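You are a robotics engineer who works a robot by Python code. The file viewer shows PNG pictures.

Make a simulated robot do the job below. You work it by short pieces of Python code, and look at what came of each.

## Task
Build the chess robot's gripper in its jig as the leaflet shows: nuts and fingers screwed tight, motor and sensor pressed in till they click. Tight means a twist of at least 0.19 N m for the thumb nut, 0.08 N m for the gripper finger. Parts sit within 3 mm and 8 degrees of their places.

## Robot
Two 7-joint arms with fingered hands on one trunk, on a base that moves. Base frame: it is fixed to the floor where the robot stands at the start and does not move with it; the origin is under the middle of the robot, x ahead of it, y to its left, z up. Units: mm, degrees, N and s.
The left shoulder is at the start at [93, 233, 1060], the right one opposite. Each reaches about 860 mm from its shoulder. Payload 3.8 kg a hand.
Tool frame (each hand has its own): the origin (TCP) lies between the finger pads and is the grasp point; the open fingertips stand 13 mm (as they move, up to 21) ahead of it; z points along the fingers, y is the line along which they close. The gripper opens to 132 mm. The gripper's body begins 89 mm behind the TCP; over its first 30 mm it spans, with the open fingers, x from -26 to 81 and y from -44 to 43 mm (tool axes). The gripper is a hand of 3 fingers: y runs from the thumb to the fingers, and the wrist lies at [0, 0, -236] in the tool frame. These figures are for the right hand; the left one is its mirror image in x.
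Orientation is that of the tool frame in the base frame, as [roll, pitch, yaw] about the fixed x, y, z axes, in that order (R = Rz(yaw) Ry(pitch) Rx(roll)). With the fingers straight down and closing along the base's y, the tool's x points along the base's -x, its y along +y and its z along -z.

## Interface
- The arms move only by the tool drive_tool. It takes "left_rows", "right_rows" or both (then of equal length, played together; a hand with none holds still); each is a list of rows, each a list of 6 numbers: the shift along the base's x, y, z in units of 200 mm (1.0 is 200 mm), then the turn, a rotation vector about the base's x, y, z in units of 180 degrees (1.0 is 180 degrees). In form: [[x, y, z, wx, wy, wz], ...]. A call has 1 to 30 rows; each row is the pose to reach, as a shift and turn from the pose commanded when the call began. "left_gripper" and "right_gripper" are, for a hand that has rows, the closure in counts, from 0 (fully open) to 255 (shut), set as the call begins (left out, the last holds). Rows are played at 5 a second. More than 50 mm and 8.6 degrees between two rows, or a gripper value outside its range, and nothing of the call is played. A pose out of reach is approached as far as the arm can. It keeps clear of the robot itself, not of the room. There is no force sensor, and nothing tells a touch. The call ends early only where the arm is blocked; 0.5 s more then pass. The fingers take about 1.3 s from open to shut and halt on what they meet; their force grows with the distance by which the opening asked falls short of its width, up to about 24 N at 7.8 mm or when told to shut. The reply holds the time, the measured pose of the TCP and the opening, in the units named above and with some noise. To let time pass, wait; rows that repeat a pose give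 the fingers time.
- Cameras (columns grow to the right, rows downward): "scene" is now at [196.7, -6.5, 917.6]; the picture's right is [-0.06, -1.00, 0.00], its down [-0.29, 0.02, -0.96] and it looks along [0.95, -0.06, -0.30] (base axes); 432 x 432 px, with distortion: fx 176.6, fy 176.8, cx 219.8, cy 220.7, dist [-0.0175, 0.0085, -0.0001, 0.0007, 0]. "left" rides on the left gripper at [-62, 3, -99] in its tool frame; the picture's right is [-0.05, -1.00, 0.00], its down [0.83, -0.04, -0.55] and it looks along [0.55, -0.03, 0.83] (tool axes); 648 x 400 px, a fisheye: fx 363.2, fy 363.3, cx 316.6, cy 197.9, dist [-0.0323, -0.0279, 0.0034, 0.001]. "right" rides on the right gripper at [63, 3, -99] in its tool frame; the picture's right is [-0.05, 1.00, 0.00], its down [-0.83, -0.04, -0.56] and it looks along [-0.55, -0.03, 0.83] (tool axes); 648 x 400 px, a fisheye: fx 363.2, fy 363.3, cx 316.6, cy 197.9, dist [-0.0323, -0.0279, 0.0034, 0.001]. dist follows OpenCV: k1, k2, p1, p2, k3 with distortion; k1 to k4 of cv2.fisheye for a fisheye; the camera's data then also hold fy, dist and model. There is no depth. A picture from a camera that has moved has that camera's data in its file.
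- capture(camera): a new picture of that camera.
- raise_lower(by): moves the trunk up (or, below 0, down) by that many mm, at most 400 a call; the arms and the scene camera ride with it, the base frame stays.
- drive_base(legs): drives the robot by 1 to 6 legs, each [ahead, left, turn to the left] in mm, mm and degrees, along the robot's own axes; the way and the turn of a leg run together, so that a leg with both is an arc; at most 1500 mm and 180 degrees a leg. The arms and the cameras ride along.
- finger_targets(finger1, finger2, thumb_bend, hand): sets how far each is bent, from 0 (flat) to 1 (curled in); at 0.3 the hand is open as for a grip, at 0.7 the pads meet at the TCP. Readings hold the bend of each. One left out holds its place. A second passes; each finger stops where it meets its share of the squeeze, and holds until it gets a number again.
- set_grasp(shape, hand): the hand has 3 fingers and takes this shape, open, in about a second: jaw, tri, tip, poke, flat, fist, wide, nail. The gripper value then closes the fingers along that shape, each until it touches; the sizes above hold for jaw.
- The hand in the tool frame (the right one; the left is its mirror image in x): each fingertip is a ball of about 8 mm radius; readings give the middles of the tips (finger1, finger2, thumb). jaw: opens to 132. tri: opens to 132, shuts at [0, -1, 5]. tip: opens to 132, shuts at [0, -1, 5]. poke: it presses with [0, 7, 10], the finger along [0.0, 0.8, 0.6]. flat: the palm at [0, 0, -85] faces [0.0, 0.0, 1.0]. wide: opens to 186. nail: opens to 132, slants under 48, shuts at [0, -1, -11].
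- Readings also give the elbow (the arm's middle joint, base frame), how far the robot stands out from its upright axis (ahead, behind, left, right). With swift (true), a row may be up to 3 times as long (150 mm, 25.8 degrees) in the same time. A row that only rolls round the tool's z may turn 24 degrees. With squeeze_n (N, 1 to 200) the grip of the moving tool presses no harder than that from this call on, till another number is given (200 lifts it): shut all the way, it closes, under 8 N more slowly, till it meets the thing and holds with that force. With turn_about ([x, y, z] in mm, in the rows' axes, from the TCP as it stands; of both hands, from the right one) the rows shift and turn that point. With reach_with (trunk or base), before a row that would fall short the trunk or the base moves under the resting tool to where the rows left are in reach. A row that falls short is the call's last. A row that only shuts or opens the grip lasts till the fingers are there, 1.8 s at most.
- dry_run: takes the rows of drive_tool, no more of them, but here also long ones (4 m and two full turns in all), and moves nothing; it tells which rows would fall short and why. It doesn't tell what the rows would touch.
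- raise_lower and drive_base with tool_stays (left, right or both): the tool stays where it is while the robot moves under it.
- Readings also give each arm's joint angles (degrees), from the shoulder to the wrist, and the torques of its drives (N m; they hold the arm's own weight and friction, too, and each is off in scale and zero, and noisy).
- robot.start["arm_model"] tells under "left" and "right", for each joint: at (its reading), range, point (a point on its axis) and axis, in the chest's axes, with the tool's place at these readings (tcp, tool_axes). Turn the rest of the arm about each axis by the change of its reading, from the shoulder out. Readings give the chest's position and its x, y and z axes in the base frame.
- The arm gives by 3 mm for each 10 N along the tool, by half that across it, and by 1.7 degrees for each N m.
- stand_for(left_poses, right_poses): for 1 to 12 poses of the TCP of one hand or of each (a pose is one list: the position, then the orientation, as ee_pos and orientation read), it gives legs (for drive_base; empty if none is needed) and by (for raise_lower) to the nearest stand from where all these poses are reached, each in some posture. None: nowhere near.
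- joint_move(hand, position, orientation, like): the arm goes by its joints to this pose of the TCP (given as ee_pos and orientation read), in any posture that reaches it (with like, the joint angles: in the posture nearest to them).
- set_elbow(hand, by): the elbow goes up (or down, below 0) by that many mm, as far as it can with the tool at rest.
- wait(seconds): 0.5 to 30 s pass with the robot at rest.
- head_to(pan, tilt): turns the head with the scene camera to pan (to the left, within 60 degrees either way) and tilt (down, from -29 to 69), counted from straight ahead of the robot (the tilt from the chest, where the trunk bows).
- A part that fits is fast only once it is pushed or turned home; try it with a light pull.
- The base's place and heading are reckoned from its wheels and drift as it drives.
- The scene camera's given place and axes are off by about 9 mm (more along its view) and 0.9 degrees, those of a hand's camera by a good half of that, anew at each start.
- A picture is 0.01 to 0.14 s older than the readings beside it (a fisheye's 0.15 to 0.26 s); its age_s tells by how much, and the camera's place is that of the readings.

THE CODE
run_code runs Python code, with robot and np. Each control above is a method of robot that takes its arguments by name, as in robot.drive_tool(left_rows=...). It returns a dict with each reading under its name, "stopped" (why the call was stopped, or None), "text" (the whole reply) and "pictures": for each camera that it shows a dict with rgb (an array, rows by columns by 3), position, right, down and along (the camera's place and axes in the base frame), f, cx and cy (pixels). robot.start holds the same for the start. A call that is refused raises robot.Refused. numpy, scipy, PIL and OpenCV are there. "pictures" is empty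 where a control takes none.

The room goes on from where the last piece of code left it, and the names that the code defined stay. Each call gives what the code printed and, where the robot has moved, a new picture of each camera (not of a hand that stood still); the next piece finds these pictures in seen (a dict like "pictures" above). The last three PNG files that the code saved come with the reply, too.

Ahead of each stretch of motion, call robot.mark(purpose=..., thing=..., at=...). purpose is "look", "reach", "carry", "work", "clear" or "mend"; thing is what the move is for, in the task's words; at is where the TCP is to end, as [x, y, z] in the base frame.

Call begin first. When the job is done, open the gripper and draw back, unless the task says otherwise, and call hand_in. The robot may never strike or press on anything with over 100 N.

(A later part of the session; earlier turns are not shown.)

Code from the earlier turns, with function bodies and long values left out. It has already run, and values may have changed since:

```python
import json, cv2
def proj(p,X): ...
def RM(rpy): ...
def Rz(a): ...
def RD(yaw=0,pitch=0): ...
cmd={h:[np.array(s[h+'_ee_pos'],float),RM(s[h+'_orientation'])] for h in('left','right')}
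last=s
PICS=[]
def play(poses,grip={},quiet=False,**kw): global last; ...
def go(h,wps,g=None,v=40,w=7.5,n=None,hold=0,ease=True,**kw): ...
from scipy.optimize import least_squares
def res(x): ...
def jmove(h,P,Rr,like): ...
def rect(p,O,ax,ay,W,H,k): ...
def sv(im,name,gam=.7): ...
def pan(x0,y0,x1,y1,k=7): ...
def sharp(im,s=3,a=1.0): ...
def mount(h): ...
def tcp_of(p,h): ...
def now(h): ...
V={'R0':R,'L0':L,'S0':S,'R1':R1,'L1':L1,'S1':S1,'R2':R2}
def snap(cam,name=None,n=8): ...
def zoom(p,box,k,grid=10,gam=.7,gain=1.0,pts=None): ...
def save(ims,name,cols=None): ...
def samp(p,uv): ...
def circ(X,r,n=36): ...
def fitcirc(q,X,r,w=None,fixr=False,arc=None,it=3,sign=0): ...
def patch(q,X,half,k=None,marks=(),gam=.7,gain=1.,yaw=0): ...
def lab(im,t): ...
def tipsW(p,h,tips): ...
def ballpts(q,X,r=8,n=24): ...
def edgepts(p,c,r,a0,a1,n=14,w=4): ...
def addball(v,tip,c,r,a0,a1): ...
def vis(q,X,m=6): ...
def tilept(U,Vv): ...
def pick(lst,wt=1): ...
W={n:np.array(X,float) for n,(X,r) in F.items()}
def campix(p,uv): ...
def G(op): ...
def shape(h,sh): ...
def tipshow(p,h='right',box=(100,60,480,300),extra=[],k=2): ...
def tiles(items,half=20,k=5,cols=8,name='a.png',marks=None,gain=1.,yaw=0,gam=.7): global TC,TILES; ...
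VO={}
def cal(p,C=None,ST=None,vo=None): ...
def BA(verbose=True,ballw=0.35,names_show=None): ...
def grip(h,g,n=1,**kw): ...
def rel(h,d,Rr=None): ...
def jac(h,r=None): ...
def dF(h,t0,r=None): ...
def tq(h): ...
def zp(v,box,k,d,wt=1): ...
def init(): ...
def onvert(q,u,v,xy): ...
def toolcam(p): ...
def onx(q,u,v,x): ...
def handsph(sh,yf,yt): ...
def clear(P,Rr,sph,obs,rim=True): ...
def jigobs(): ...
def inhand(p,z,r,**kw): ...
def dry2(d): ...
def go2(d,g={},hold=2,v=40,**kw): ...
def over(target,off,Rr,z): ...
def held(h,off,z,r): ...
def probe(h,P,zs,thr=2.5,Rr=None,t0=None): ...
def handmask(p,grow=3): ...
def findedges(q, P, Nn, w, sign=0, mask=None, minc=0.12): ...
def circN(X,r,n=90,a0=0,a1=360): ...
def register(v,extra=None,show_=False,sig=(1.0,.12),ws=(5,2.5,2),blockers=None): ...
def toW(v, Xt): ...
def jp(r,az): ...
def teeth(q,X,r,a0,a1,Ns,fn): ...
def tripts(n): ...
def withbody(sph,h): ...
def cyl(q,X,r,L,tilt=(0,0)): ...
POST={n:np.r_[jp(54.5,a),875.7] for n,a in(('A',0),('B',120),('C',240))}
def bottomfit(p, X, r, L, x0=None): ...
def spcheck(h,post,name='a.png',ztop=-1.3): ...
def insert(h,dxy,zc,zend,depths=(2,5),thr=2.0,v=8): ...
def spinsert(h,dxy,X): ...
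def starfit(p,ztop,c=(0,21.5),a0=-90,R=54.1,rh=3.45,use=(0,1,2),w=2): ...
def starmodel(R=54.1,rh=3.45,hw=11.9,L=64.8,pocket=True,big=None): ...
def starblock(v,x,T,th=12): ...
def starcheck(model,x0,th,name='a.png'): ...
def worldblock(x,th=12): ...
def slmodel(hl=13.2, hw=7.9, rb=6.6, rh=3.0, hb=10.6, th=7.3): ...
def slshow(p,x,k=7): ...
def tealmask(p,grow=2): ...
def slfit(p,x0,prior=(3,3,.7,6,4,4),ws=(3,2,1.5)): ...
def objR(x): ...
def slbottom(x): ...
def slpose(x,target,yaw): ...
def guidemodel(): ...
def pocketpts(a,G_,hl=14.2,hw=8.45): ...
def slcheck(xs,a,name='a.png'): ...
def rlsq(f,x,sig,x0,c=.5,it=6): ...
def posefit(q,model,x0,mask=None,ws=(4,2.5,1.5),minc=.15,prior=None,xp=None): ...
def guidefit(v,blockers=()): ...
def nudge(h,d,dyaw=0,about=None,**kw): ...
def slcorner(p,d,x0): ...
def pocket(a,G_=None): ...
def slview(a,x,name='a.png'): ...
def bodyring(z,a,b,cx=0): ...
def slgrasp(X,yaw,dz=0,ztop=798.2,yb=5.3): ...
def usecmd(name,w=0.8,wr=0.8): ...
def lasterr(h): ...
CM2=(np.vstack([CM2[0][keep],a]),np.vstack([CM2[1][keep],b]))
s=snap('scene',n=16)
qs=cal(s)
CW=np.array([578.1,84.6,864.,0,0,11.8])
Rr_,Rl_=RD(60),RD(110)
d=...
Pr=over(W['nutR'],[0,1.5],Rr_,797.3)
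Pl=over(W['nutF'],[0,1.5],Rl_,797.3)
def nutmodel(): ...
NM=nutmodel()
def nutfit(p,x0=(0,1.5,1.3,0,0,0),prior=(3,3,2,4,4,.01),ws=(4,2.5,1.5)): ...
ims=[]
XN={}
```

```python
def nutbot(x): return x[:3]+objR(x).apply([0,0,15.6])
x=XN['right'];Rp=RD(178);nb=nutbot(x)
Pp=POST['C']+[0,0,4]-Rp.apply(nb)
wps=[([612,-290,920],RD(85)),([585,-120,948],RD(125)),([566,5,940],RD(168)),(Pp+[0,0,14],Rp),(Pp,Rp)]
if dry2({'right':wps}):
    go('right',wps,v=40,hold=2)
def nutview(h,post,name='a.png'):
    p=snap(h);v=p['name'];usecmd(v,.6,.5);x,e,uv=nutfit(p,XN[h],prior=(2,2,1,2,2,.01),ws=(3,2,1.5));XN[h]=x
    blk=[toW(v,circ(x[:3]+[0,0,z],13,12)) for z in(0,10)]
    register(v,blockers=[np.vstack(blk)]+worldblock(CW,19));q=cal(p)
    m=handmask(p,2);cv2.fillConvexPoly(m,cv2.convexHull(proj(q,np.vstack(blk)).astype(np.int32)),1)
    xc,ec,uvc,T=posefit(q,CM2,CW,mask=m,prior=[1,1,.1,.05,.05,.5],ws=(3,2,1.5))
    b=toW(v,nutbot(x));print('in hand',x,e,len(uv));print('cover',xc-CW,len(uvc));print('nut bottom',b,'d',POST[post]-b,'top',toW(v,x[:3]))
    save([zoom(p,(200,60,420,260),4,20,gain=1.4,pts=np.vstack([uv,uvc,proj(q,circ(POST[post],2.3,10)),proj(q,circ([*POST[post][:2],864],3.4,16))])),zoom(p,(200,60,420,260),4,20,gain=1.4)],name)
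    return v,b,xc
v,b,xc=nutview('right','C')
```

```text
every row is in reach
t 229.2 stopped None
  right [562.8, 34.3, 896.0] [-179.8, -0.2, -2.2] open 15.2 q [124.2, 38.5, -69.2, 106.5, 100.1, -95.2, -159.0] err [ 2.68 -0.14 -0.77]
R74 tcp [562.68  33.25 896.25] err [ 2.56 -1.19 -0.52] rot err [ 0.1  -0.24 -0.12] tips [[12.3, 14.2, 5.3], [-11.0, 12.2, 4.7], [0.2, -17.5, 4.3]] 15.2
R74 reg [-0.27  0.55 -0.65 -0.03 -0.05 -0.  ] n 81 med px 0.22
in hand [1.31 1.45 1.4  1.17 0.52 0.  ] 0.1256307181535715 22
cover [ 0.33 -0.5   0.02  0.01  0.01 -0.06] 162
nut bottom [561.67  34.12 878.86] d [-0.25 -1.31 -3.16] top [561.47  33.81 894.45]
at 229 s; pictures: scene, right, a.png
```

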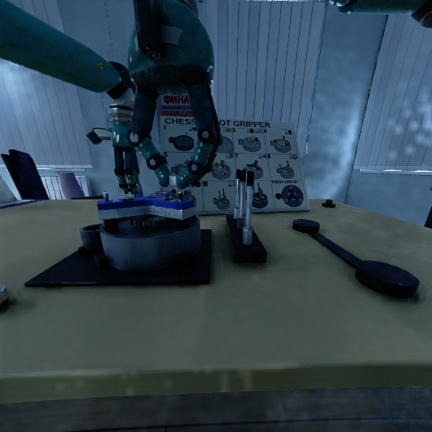

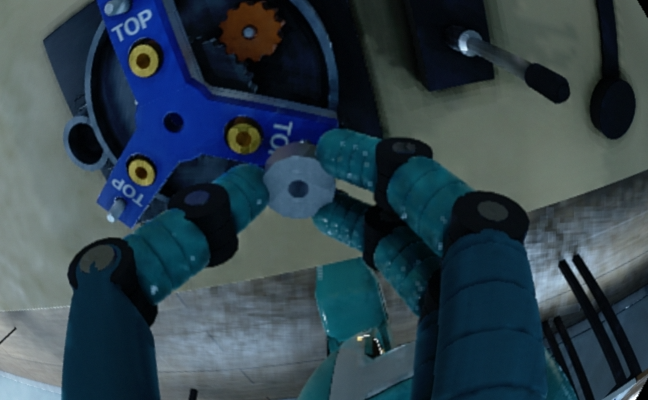

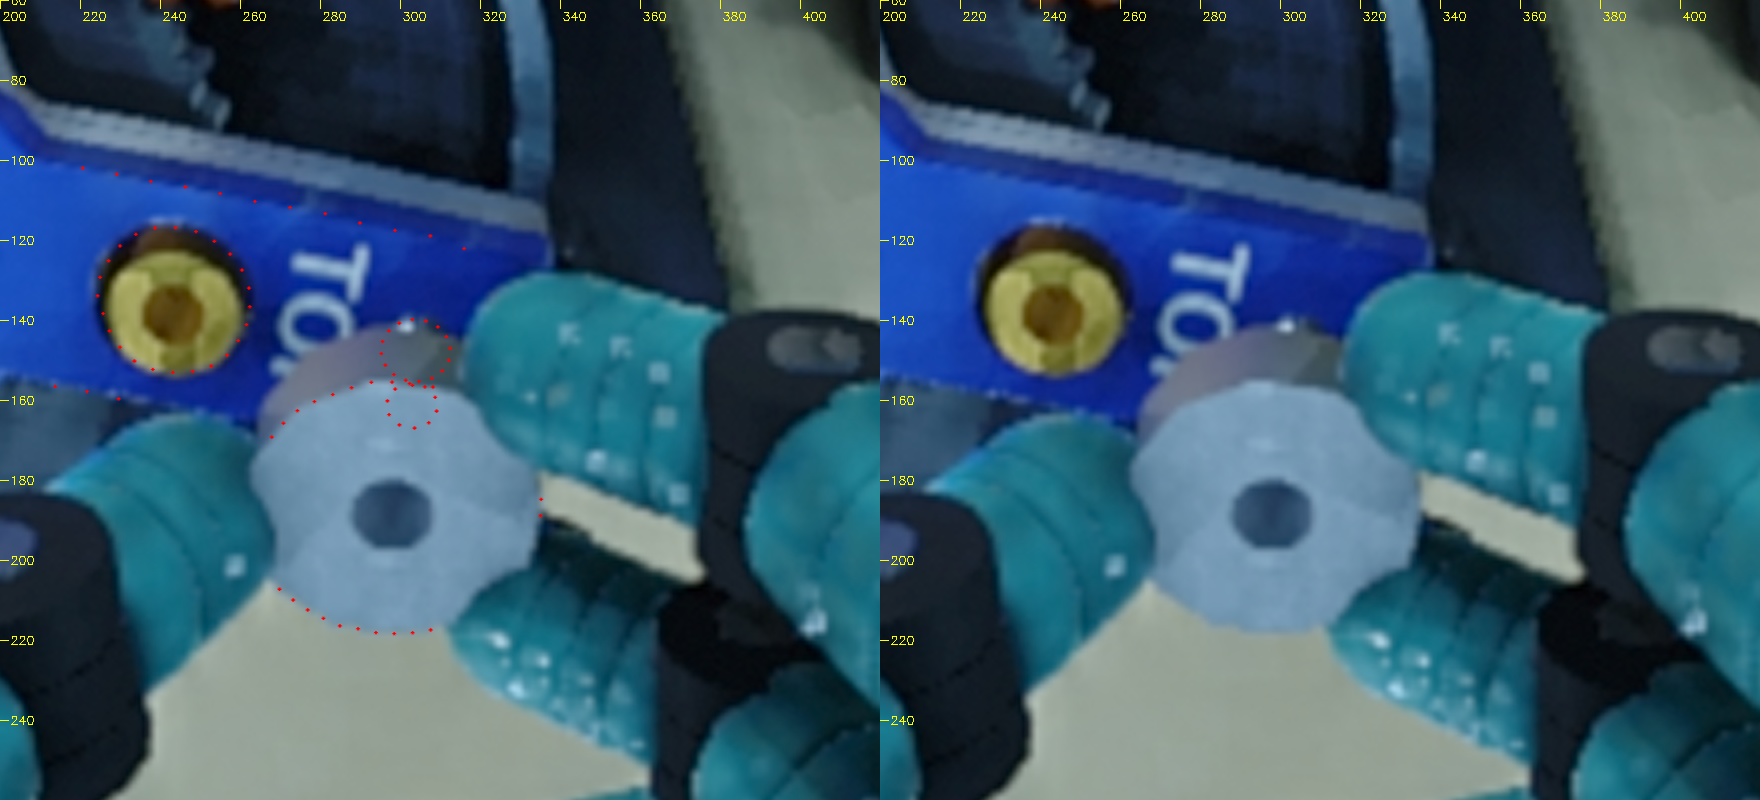

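```python
P=cmd['right'][0]+[.15,-1.6,0];zc=cmd['right'][0][2]-3.16
go('right',[([P[0],P[1],zc+1.5],None)],v=8,quiet=True);t0=tq('right')
ok=probe('right',P,[zc-1,zc-2.5,zc-4,zc-5.5,zc-7],thr=2.5,t0=t0);print(ok)
grip('right',None,n=1,quiet=True);print(dF('right',t0),tq('right')-t0)
v,b,xc=nutview('right','C')
```

```text
z 892.6086038040614 F -0.7 read [ 0.33  0.46 -0.81] cam [ 0.78 -0.13  0.11]
z 891.1086038040614 F -0.7 read [-0.97  1.36  0.09] cam [ 1.49  1.29 -0.53]
z 889.6086038040614 F -0.4 read [ 0.33  2.36 -0.21] cam [ 0.75 -1.91 -0.71]
z 888.1086038040614 F -0.2 read [-0.17  1.56 -0.21] cam [ 1.42 -1.45  0.04]
z 886.6086038040614 F 0.6 read [-0.47  0.66 -0.11] cam [ 1.75 -1.52 -0.66]
True
-0.034512118461288474 [ 0.03  0.21 -0.01  0.44  0.01 -0.17  0.04]
R75 tcp [562.02  31.31 885.85] err [ 1.75 -1.53 -0.76] rot err [ 0.11 -0.15 -0.14] tips [[12.3, 14.2, 5.3], [-11.0, 12.2, 4.7], [0.2, -17.5, 4.3]] 15.1
R75 reg [-0.12  0.36  0.29 -0.01 -0.02 -0.  ] n 79 med px 0.24
in hand [ 1.37  1.31  1.24  1.48 -0.03  0.  ] 0.05029476782081957 21
cover [ 0.52 -0.45  0.01  0.01  0.01  0.12] 152
nut bottom [561.49  32.47 869.74] d [-0.07  0.35  5.96] top [561.46  32.06 885.33]
at 233 s; pictures: scene, right, a.png
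```

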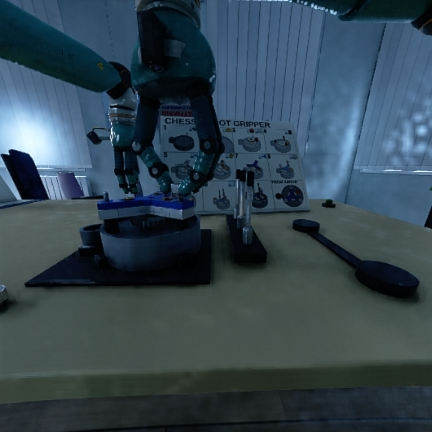

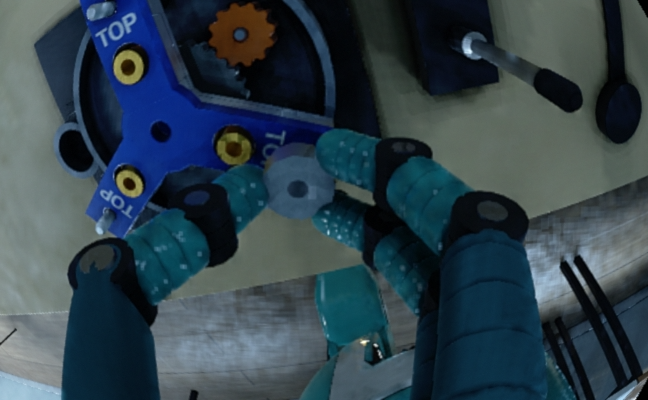

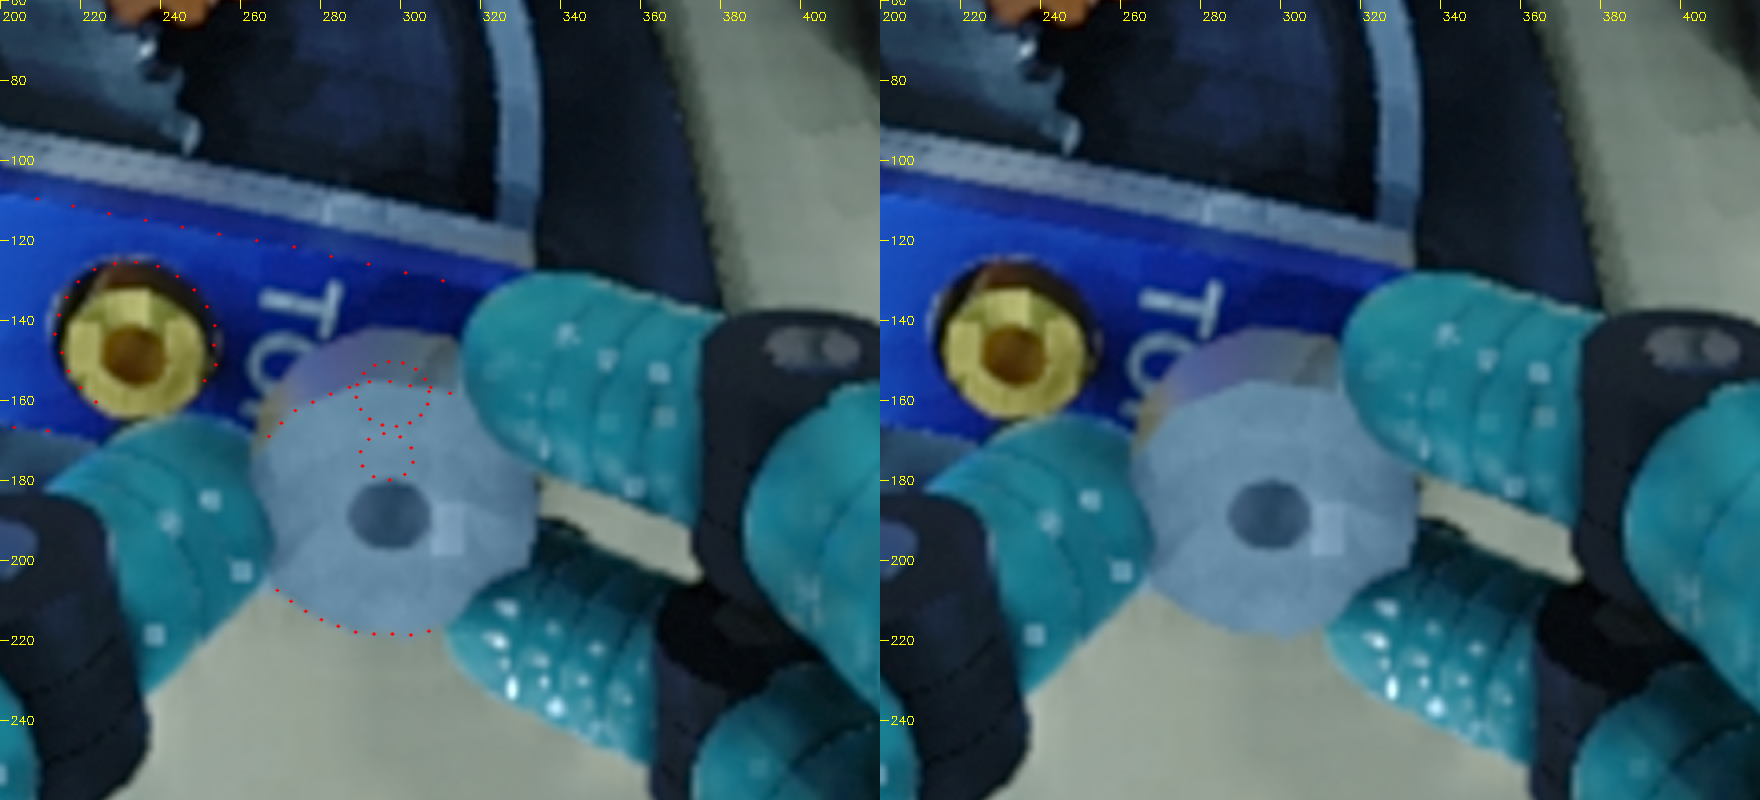

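```python
ok=probe('right',P,[zc-8.5,zc-10,zc-11.5,zc-13],thr=2.5,t0=t0);print(ok)
grip('right',None,n=1,quiet=True);print(dF('right',t0),tq('right')-t0)
v,b,xc=nutview('right','C')
```

```text
z 885.1086038040614 F -1.3 read [-0.37  0.86 -0.41] cam [-0.06 -0.59 -1.26]
z 883.6086038040614 F 1.7 read [-0.37  0.76  0.69] cam [-0.08 -0.71 -0.2 ]
z 882.1086038040614 F 4.9 read [-0.37  1.06  1.99] cam [ 0.96 -0.22  2.01]
False
4.4563415720853135 [-1.57  0.56 -1.65  0.92  0.13 -0.37  0.04]
R76 tcp [561.23  32.65 884.12] err [ 0.96 -0.19  2.01] rot err [ 0.17 -0.27 -0.1 ] tips [[12.0, 13.4, 4.9], [-12.3, 11.3, 4.7], [0.1, -17.7, 3.9]] 15.8
R76 reg [-0.1   0.18  0.85 -0.01 -0.04 -0.  ] n 77 med px 0.11
in hand [ 1.11  0.49  1.21  0.59 -0.27  0.  ] 0.052699314961671614 19
cover [ 0.58 -0.44  0.01  0.02  0.01  0.1 ] 149
nut bottom [560.94  33.42 866.91] d [ 0.48 -0.6   8.79] top [560.96  33.24 882.51]
at 235 s; pictures: scene, a.png
```

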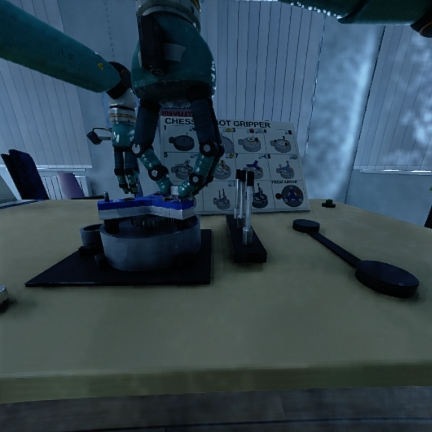

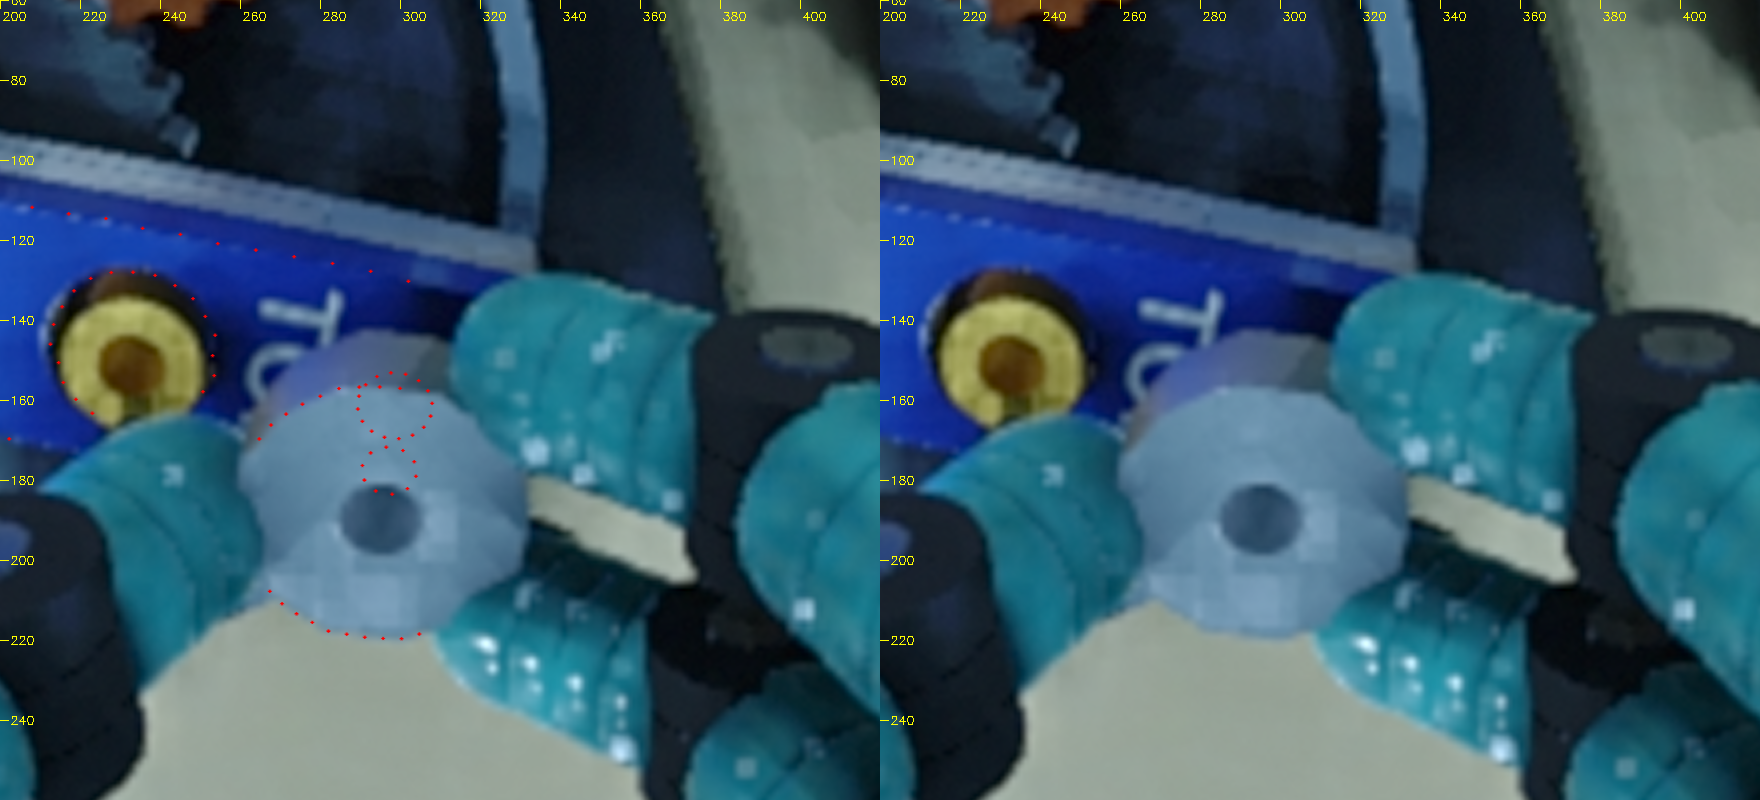

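```python
for h in('right','left'):
    T7=np.array([p['rd'][h+'_joint torques'][6] for p in PICS if p['cam']=='scene' and h+'_joint torques' in p['rd']]);print(h,T7[-40:].round(2))
def turnposes(h,deg,dz,off,step=20):
    P,Rr=cmd[h];c=P+Rr.apply([off[0],off[1],0]);n=int(np.ceil(abs(deg)/step-1e-9))
    return [(c+Rz(-deg*u).apply(P-c)+[0,0,-dz*u],Rz(-deg*u)*Rr) for u in np.arange(1,n+1)/n]
def turn(h,deg,dz,off,step=20,g=None,hold=0,**kw):
    ps=turnposes(h,deg,dz,off,step);ps+=[ps[-1]]*hold
    n=max(1,int(170//step))
    try: r=play({h:ps},{h:g},quiet=True,**kw)
    except robot.Refused as e: print('refused',e);return None
    print('t',r['time_s'],'q7',r[h+'_joint angles'][6],'tq7',r[h+'_joint torques'][6],'Fz %.1f'%dF(h,T0[h]),'err',lasterr(h),'rot %.2f'%np.degrees((RM(r[h+'_orientation'])*cmd[h][1].inv()).as_rotvec()[2]),'open',r[h+'_opening'])
    return r
T0={'right':t0}
robot.mark(purpose='work',thing='thumb nut',at=[561.,33.,881.])
off=XN['right'][:2].copy()
r=turn('right',100,0.2,off)
```

```text
right []
left []
t 235.9 q7 -60.1 tq7 0.05 Fz 3.5 err [0.03 1.19 2.19] rot 0.10 open 15.6
at 236 s; pictures: scene, right
```

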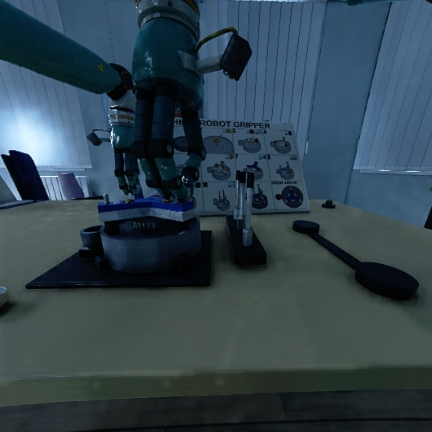

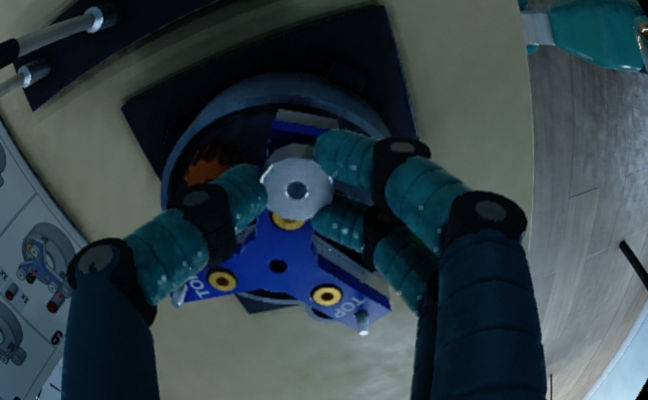

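```python
for h in('right','left'):
    seen_t={};
    for p in PICS:
        if 'rd' in p and h+'_joint torques' in p['rd']: seen_t[p['t']]=p['rd'][h+'_joint torques'][6]
    T7=np.array(list(seen_t.values()));print(h,len(T7),T7[-40:].round(2),T7.mean(),T7.std())
r=turn('right',110,0.3,off)
if abs(r['right_joint torques'][6])<.2: r=turn('right',110,0.3,off,hold=1)
v,b,xc=nutview('right','C')
```

```text
code131:5: RuntimeWarning: Mean of empty slice.
  T7=np.array(list(seen_t.values()));print(h,len(T7),T7[-40:].round(2),T7.mean(),T7.std())
numpy/_core/_methods.py:144: RuntimeWarning: invalid value encountered in scalar divide
  ret = ret.dtype.type(ret / rcount)
numpy/_core/_methods.py:222: RuntimeWarning: Degrees of freedom <= 0 for slice
  ret = _var(a, axis=axis, dtype=dtype, out=out, ddof=ddof,
numpy/_core/_methods.py:180: RuntimeWarning: invalid value encountered in divide
  arrmean = um.true_divide(arrmean, div, out=arrmean,
numpy/_core/_methods.py:214: RuntimeWarning: invalid value encountered in scalar divide
  ret = ret.dtype.type(ret / rcount)
right 0 [] nan nan
left 0 [] nan nan
t 237.6 q7 48.3 tq7 0.08 Fz 4.6 err [-0.75  0.48  0.99] rot -0.30 open 15.9
t 239.1 q7 155.3 tq7 0.1 Fz 3.8 err [-0.99  1.28  0.99] rot -0.40 open 16.0
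R77 tcp [560.3   31.06 882.38] err [ 0.11 -0.96  1.08] rot err [ 0.25  0.05 -0.23] tips [[11.7, 14.2, 5.2], [-12.2, 11.9, 4.3], [0.1, -17.3, 4.0]] 16.0
R77 reg [-2.46  2.17 -1.32  0.02 -0.   -0.  ] n 43 med px 0.3
in hand [ 1.16  0.98  0.91  0.77 -0.81  0.  ] 0.1928628025262689 21
cover [ 0.68  0.57  0.   -0.    0.    0.47] 97
nut bottom [558.22  34.68 863.9 ] d [ 3.2  -1.86 11.8 ] top [558.53  34.61 879.5 ]
at 239 s; pictures: scene, right, a.png
```

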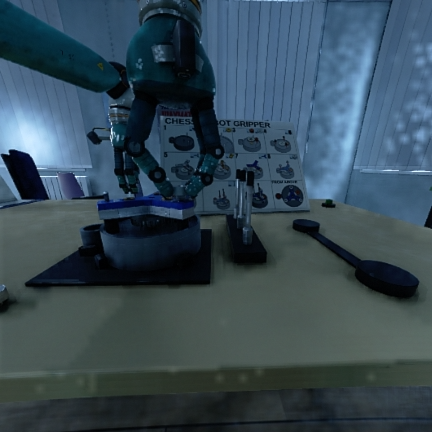

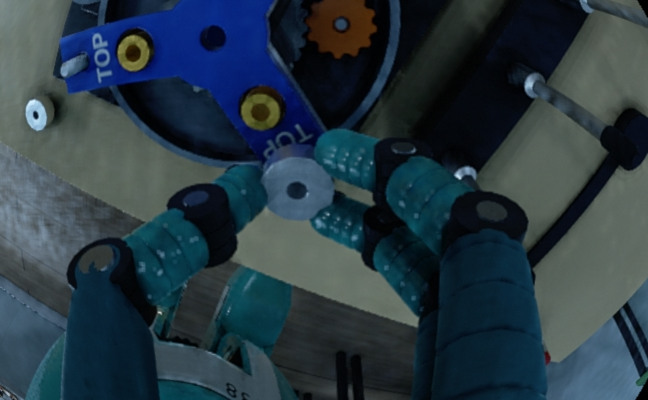

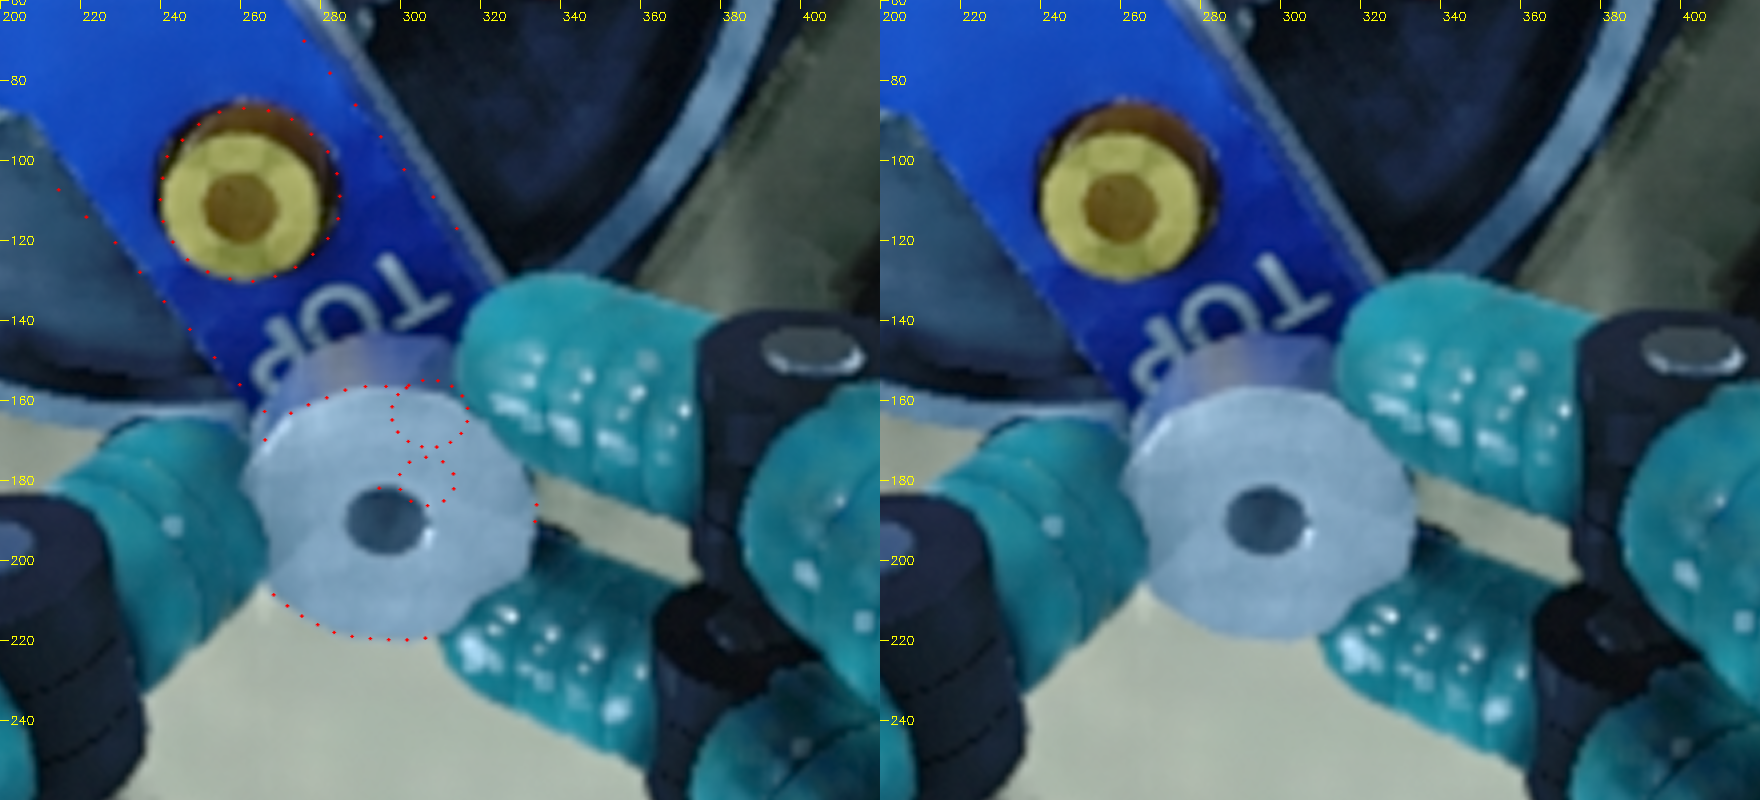

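```python
for h in('right','left'):
    T7=np.array([V[k]['rd'][h+'_joint torques'][6] for k in V if k[0]==h[0].upper() and 'rd' in V[k] and h+'_joint torques' in V[k]['rd']]);print(h,len(T7),T7[-30:].round(2),T7.mean(),T7.std())
def rewind(h,deg,dz,off,op=35,step=23.5):
    ps=[tuple(cmd[h])]+turnposes(h,-deg,dz,off,step)
    r=play({h:ps},{h:G(op)},quiet=True);T0[h]=tq(h)
    print('rewound t',r['time_s'],'q7',r[h+'_joint angles'][6],'tq7',r[h+'_joint torques'][6],'open',r[h+'_opening'],lasterr(h));return r
def stroke(h,deg,dz,off,sq,step=22,hold=0):
    ps=[tuple(cmd[h])]+turnposes(h,deg,dz,off,step);ps+=[ps[-1]]*hold
    r=play({h:ps},{h:255},quiet=True,squeeze_n=sq)
    print('t',r['time_s'],'q7',r[h+'_joint angles'][6],'tq7',r[h+'_joint torques'][6],'Fz %.1f'%dF(h,T0[h]),'err',lasterr(h),'rot %.2f'%np.degrees((RM(r[h+'_orientation'])*cmd[h][1].inv()).as_rotvec()[2]),'open',r[h+'_opening']);return r
off=np.array([1.0,0.9])
rewind('right',320,-1.3,off)
stroke('right',325,1.2,off,10,hold=2)
v,b,xc=nutview('right','C')
```

```text
right 75 [ 0.02 -0.02  0.07  0.07  0.03  0.04  0.04  0.09  0.02  0.05 -0.04  0.02
  0.04  0.06 -0.01 -0.02  0.07 -0.02  0.02  0.05  0.07  0.01  0.02  0.07
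  0.03  0.01  0.07  0.01  0.01  0.1 ] 0.02666666666666667 0.03681787005729087
left 27 [-0.17 -0.2  -0.19 -0.18 -0.17 -0.19 -0.16 -0.16 -0.18 -0.18 -0.18 -0.18
 -0.24 -0.17 -0.16 -0.15 -0.17 -0.19 -0.23 -0.16 -0.16 -0.2  -0.18 -0.19
 -0.18 -0.18 -0.23] -0.18259259259259258 0.02187381194108652
rewound t 243.7 q7 -158.9 tq7 0.07 open 36.1 [ 0.03  1.34 -0.01]
t 248.8 q7 160.5 tq7 0.01 Fz 1.3 err [1.   0.17 0.09] rot -0.20 open 16.2
R78 tcp [562.3   30.93 880.52] err [ 2.09 -1.21 -0.89] rot err [ 0.19 -0.29 -0.2 ] tips [[12.0, 13.8, 5.3], [-12.1, 12.4, 4.6], [0.0, -18.2, 2.3]] 16.2
R78 reg [-0.76  0.38  0.38  0.01  0.01 -0.  ] n 65 med px 0.04
in hand [ 0.79  0.48  0.84  1.5  -1.    0.  ] 0.02345542180309447 18
cover [ 0.6  -0.41  0.03 -0.01  0.   -0.63] 125
nut bottom [560.02  33.13 865.01] d [ 1.4  -0.31 10.69] top [560.44  32.91 880.6 ]
at 249 s; pictures: scene, right, a.png
```

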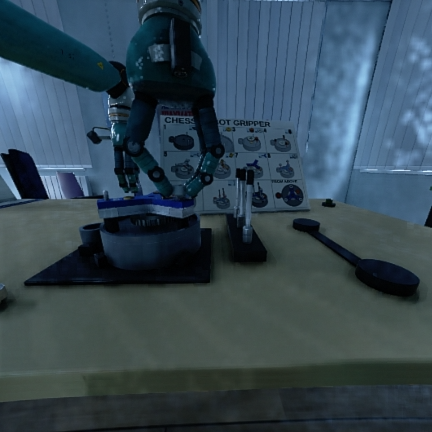

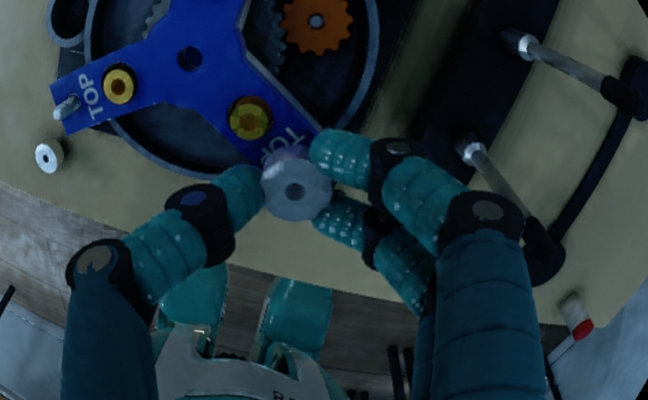

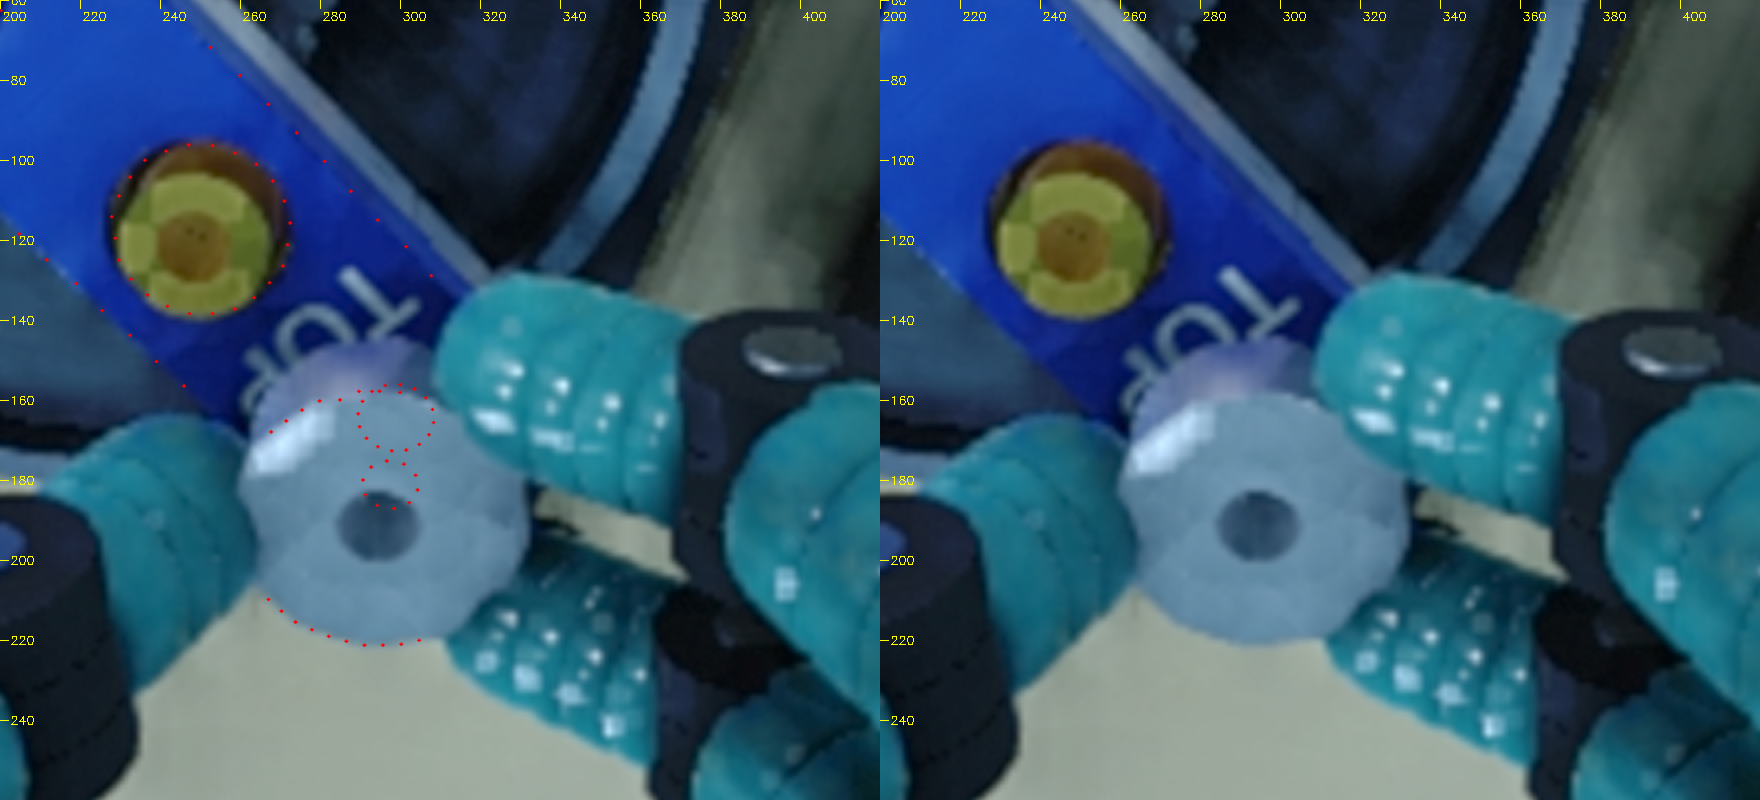

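```python
Z7={'right':0.03,'left':-0.183};SG={'right':1,'left':-1}
def t7(h): return SG[h]*(last[h+'_joint torques'][6]-Z7[h])
off=np.array([0.9,0.7])
rewind('right',325,-0.5,off)
stroke('right',132,0.45,off,14);tot=132
while t7('right')<.15 and tot<320:
    d=min(66,328-tot);turn('right',d,d/330,off,step=22);tot+=d
print(tot,t7('right'))
```

```text
rewound t 253.1 q7 -158.9 tq7 0.08 open 36.2 [-1.37  0.33 -0.61]
t 256.1 q7 -28.1 tq7 0.0 Fz -0.5 err [0.03 1.9  0.54] rot -0.50 open 15.7
t 257.2 q7 37.0 tq7 0.08 Fz 1.2 err [-0.05  3.23  0.54] rot -0.20 open 15.7
t 258.2 q7 101.7 tq7 0.02 Fz 1.8 err [1.59 2.81 0.64] rot -0.30 open 15.8
t 259.2 q7 164.4 tq7 0.08 Fz 1.7 err [1.49 0.31 0.24] rot -0.50 open 15.7
328 0.05
at 259 s; pictures: scene, right
```

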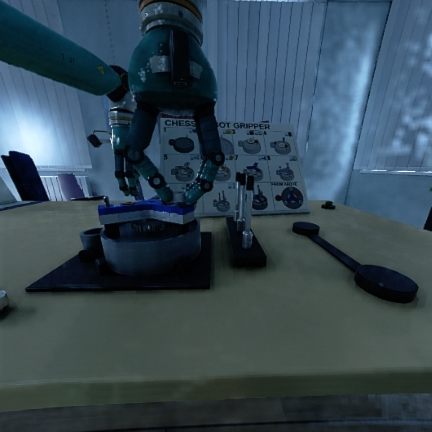

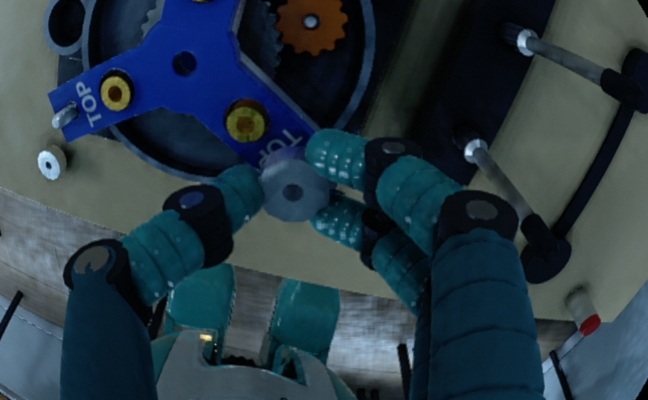

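```python
v,b,xc=nutview('right','C')
s=snap('scene',n=16);register(s['name'],sig=(3,.1),ws=(3,2,1.5),blockers=worldblock(CW,19));qs=cal(s)
print(cmd['right'][0],cmd['right'][0]+cmd['right'][1].apply([*XN['right'][:2],0]))
save(zoom(qs,(150,170,215,225),16,5,gain=1.7,pts=proj(qs,np.array([[561.4,32.8,z] for z in(864,870,880)]))),'b.png')
```

```text
R79 tcp [563.98  32.03 881.04] err [ 3.77 -0.16  0.18] rot err [ 0.39 -0.28 -0.48] tips [[11.0, 12.4, 5.3], [-12.4, 10.5, 5.2], [-0.4, -18.1, 3.9]] 15.7
R79 reg [-2.24  0.11  0.   -0.01  0.02  0.  ] n 66 med px 0.17
in hand [ 0.55 -0.08  0.87  1.4  -0.47  0.  ] 0.024344970991501208 13
cover [ 0.34 -0.36 -0.01 -0.02 -0.   -1.81] 126
nut bottom [558.86  33.73 864.49] d [ 2.56 -0.91 11.21] top [559.13  33.41 880.09]
S24
Traceback (most recent call last):
  File "code134", line 2, in <module>
    s=snap('scene',n=16);register(s['name'],sig=(3,.1),ws=(3,2,1.5),blockers=worldblock(CW,19));qs=cal(s)
                         ~~~~~~~~^^^^^^^^^^^^^^^^^^^^^^^^^^^^^^^^^^^^^^^^^^^^^^^^^^^^^^^^^^^^^^
  File "code43", line 5, in register
    m=m.copy();q=cal(p,vo=vo)
      ^^^^^^
AttributeError: 'NoneType' object has no attribute 'copy'
at 259 s; pictures: a.png
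```

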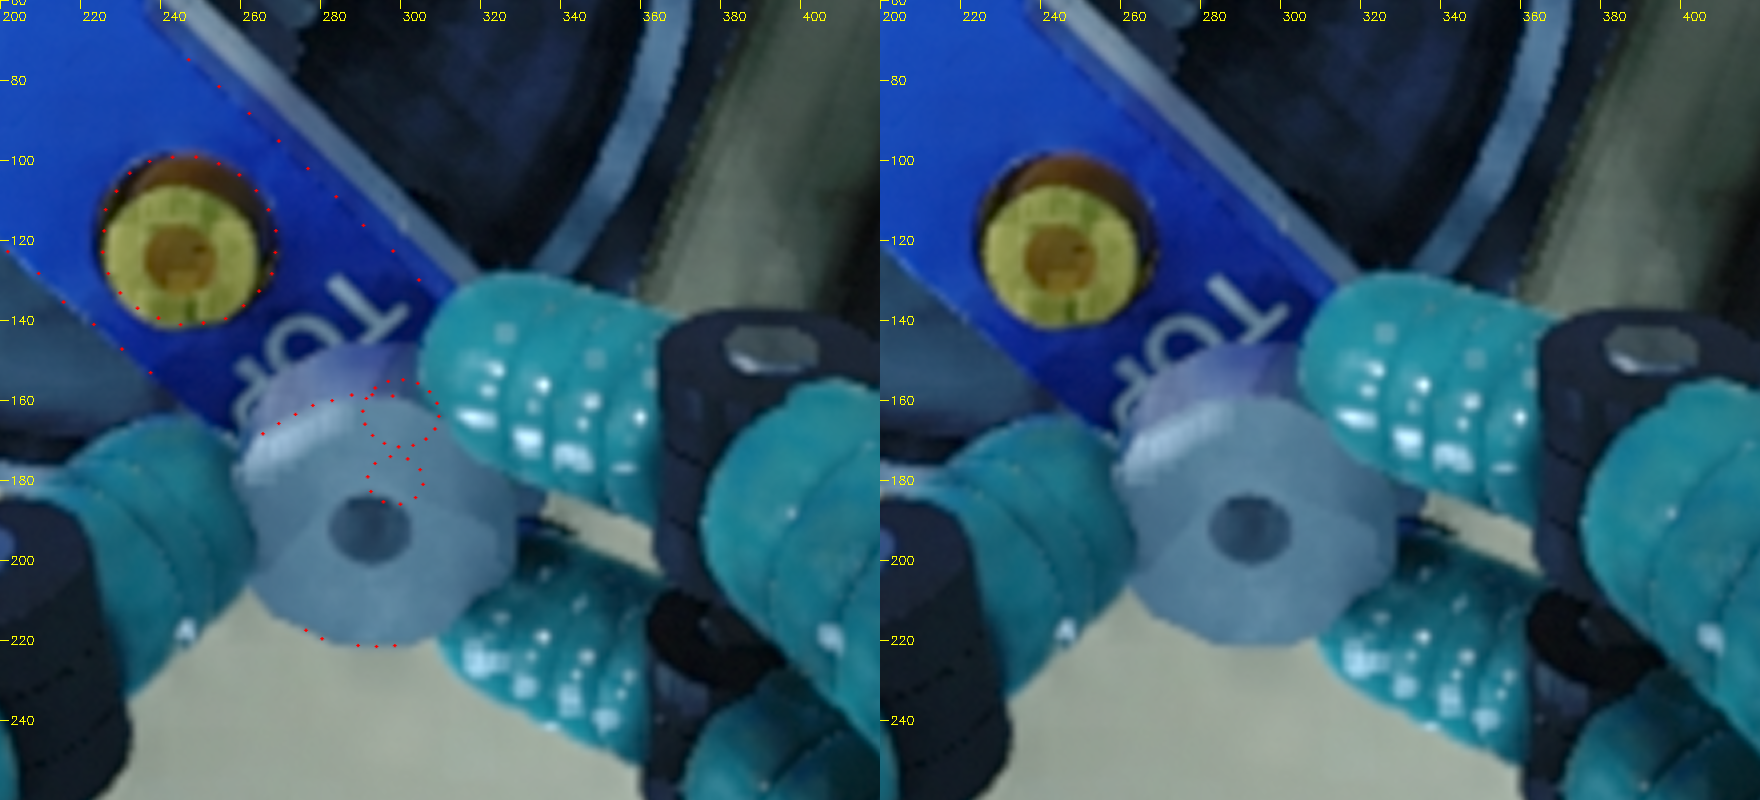

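```python
off=np.array([0.8,0.6])
ps=[tuple(cmd['right'])]+[(p_+[0,.7,0],R_) for p_,R_ in turnposes('right',-282,-0.3,off,23.5)]
play({'right':ps},{'right':G(35)},quiet=True);T0['right']=tq('right');print(last['right_joint angles'][6],t7('right'))
stroke('right',44,0.1,off,16);tot=44
while t7('right')<.13 and tot<275:
    d=min(44,282-tot);turn('right',d,d/360,off,step=22);tot+=d
print(tot,t7('right'))
```

```text
-113.3 0.04000000000000001
t 265.9 q7 -69.9 tq7 0.0 Fz -2.4 err [-0.63  2.05 -0.26] rot 0.10 open 13.0
t 266.8 q7 -26.2 tq7 0.09 Fz -2.9 err [-0.1   0.7  -0.14] rot -0.20 open 12.9
t 267.8 q7 17.3 tq7 0.08 Fz -1.4 err [-0.   -0.07 -0.62] rot -0.30 open 12.7
t 268.7 q7 60.6 tq7 0.09 Fz -3.5 err [ 0.24  0.42 -0.4 ] rot -0.10 open 12.6
t 269.5 q7 103.3 tq7 0.06 Fz -3.8 err [-0.43  1.45 -0.78] rot -0.10 open 12.7
t 270.4 q7 146.2 tq7 -0.01 Fz -1.9 err [ 0.78  0.62 -0.85] rot -0.20 open 12.7
t 271.0 q7 163.5 tq7 0.05 Fz -2.4 err [ 0.69  0.61 -0.9 ] rot -0.20 open 12.7
282 0.020000000000000004
at 271 s; pictures: scene, right
```

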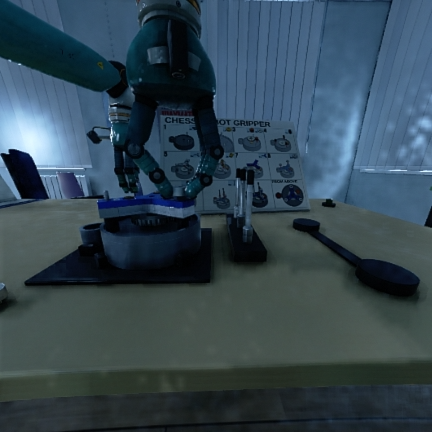

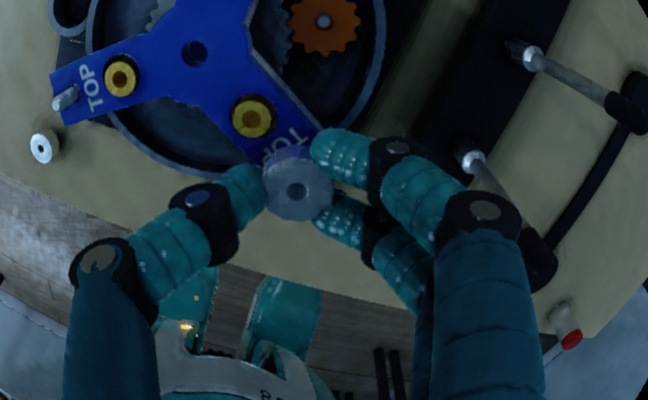

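```python
def covreg(v,x):
    # camera pose from the cover's edges and the rim
    p=V[v];vo=VO.get(v,np.zeros(6)).copy();blk=np.vstack([circ(x[:3]+[0,0,z],13,12) for z in(0,10)])
    m=handmask(p,2);cv2.fillConvexPoly(m,cv2.convexHull(proj(toolcam(p),blk).astype(np.int32)),1)
    c0=V[v].get('pos0',V[v]['position'])
    mods=[(Rz(CW[5]).apply(CM2[0])+CW[:3],Rz(CW[5]).apply(CM2[1]),0)]
    for w in(4,3,2,1.5):
        q=cal(p,vo=vo);E=[findedges(q,P,N_,w,sign=sg,mask=m,minc=.25) for P,N_,sg in mods]
        def f(y):
            q=cal(p,vo=y);return np.concatenate([((proj(q,md[0])-e[0])*e[1]).sum(1)[e[2]]*.5 for md,e in zip(mods,E)]+[.3*y/np.array([3,3,3,.15,.15,2])])
        o=least_squares(f,vo,loss='cauchy',f_scale=.3);vo=o.x
    return vo,sum(e[2].sum() for e in E),2*np.median(np.abs(o.fun))
p=snap('right');usecmd(p['name'],.6,.5)
ims=[]
for v in('R76','R78','R79',p['name']):
    x,e,uv=nutfit(V[v],[1,.5,1,0,0,0],prior=(2,2,1,.3,.3,.01),ws=(3,2,1.5));t=toolcam(V[v])
    Xh,rh,eh=fitcirc(t,x[:3],3.1,w=1.)
    vo,n,e=covreg(v,x);q=cal(V[v],vo=vo);u,w_=proj(t,np.array([Xh]))[0]
    pc=Rz(CW[5]+240).apply([54.3,0,0])+CW[:3];X=onvert(q,u,w_,pc)
    print(v,vo,n,round(e,2),'hole',Xh,round(rh,2),'top',X,'miss',X[:2]-pc[:2])
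    ims.append(patch(t,[Xh[0],Xh[1],x[2]],15,14,gain=1.5))
s=snap('scene',n=24);register(s['name'],sig=(3,.1),ws=(3,2,1.5));qs=cal(s)
save(ims,'a.png')
save(zoom(qs,(150,170,215,225),16,5,gain=1.7,pts=proj(qs,np.array([[561.4,32.8,z] for z in(864,870,880)]))),'b.png')
```

```text
R80 tcp [561.88  31.85 879.57] err [ 1.67 -1.04 -0.83] rot err [-0.03 -0.15 -0.02] tips [[12.2, 13.6, 5.0], [-12.5, 11.7, 4.4], [0.8, -16.6, 3.7]] 12.7
R76 [-0.84  0.84  0.81 -0.12 -0.05 -0.09] 148 0.25 hole [1.17 0.5  0.91] 3.26 top [561.26  33.63 884.24] miss [0.12 0.62]
R78 [-1.31  0.88 -0.5   0.35  0.03  0.75] 125 0.29 hole [0.88 0.32 0.42] 3.22 top [560.82  33.73 881.12] miss [-0.32  0.72]
R79 [-1.93  0.82 -1.06  0.64 -0.    2.06] 125 0.3 hole [ 0.38 -0.38  0.73] 3.24 top [560.9   33.64 880.44] miss [-0.24  0.62]
R80 [ 1.83  0.34  0.5  -0.01 -0.01  0.94] 64 0.36 hole [0.62 0.77 1.01] 3.21 top [561.71  31.66 876.9 ] miss [ 0.57 -1.36]
S25
S25 reg [-0.13 -0.81  0.16  0.01  0.01 -0.  ] n 137 med px 0.26
at 271 s; pictures: a.png, b.png
```

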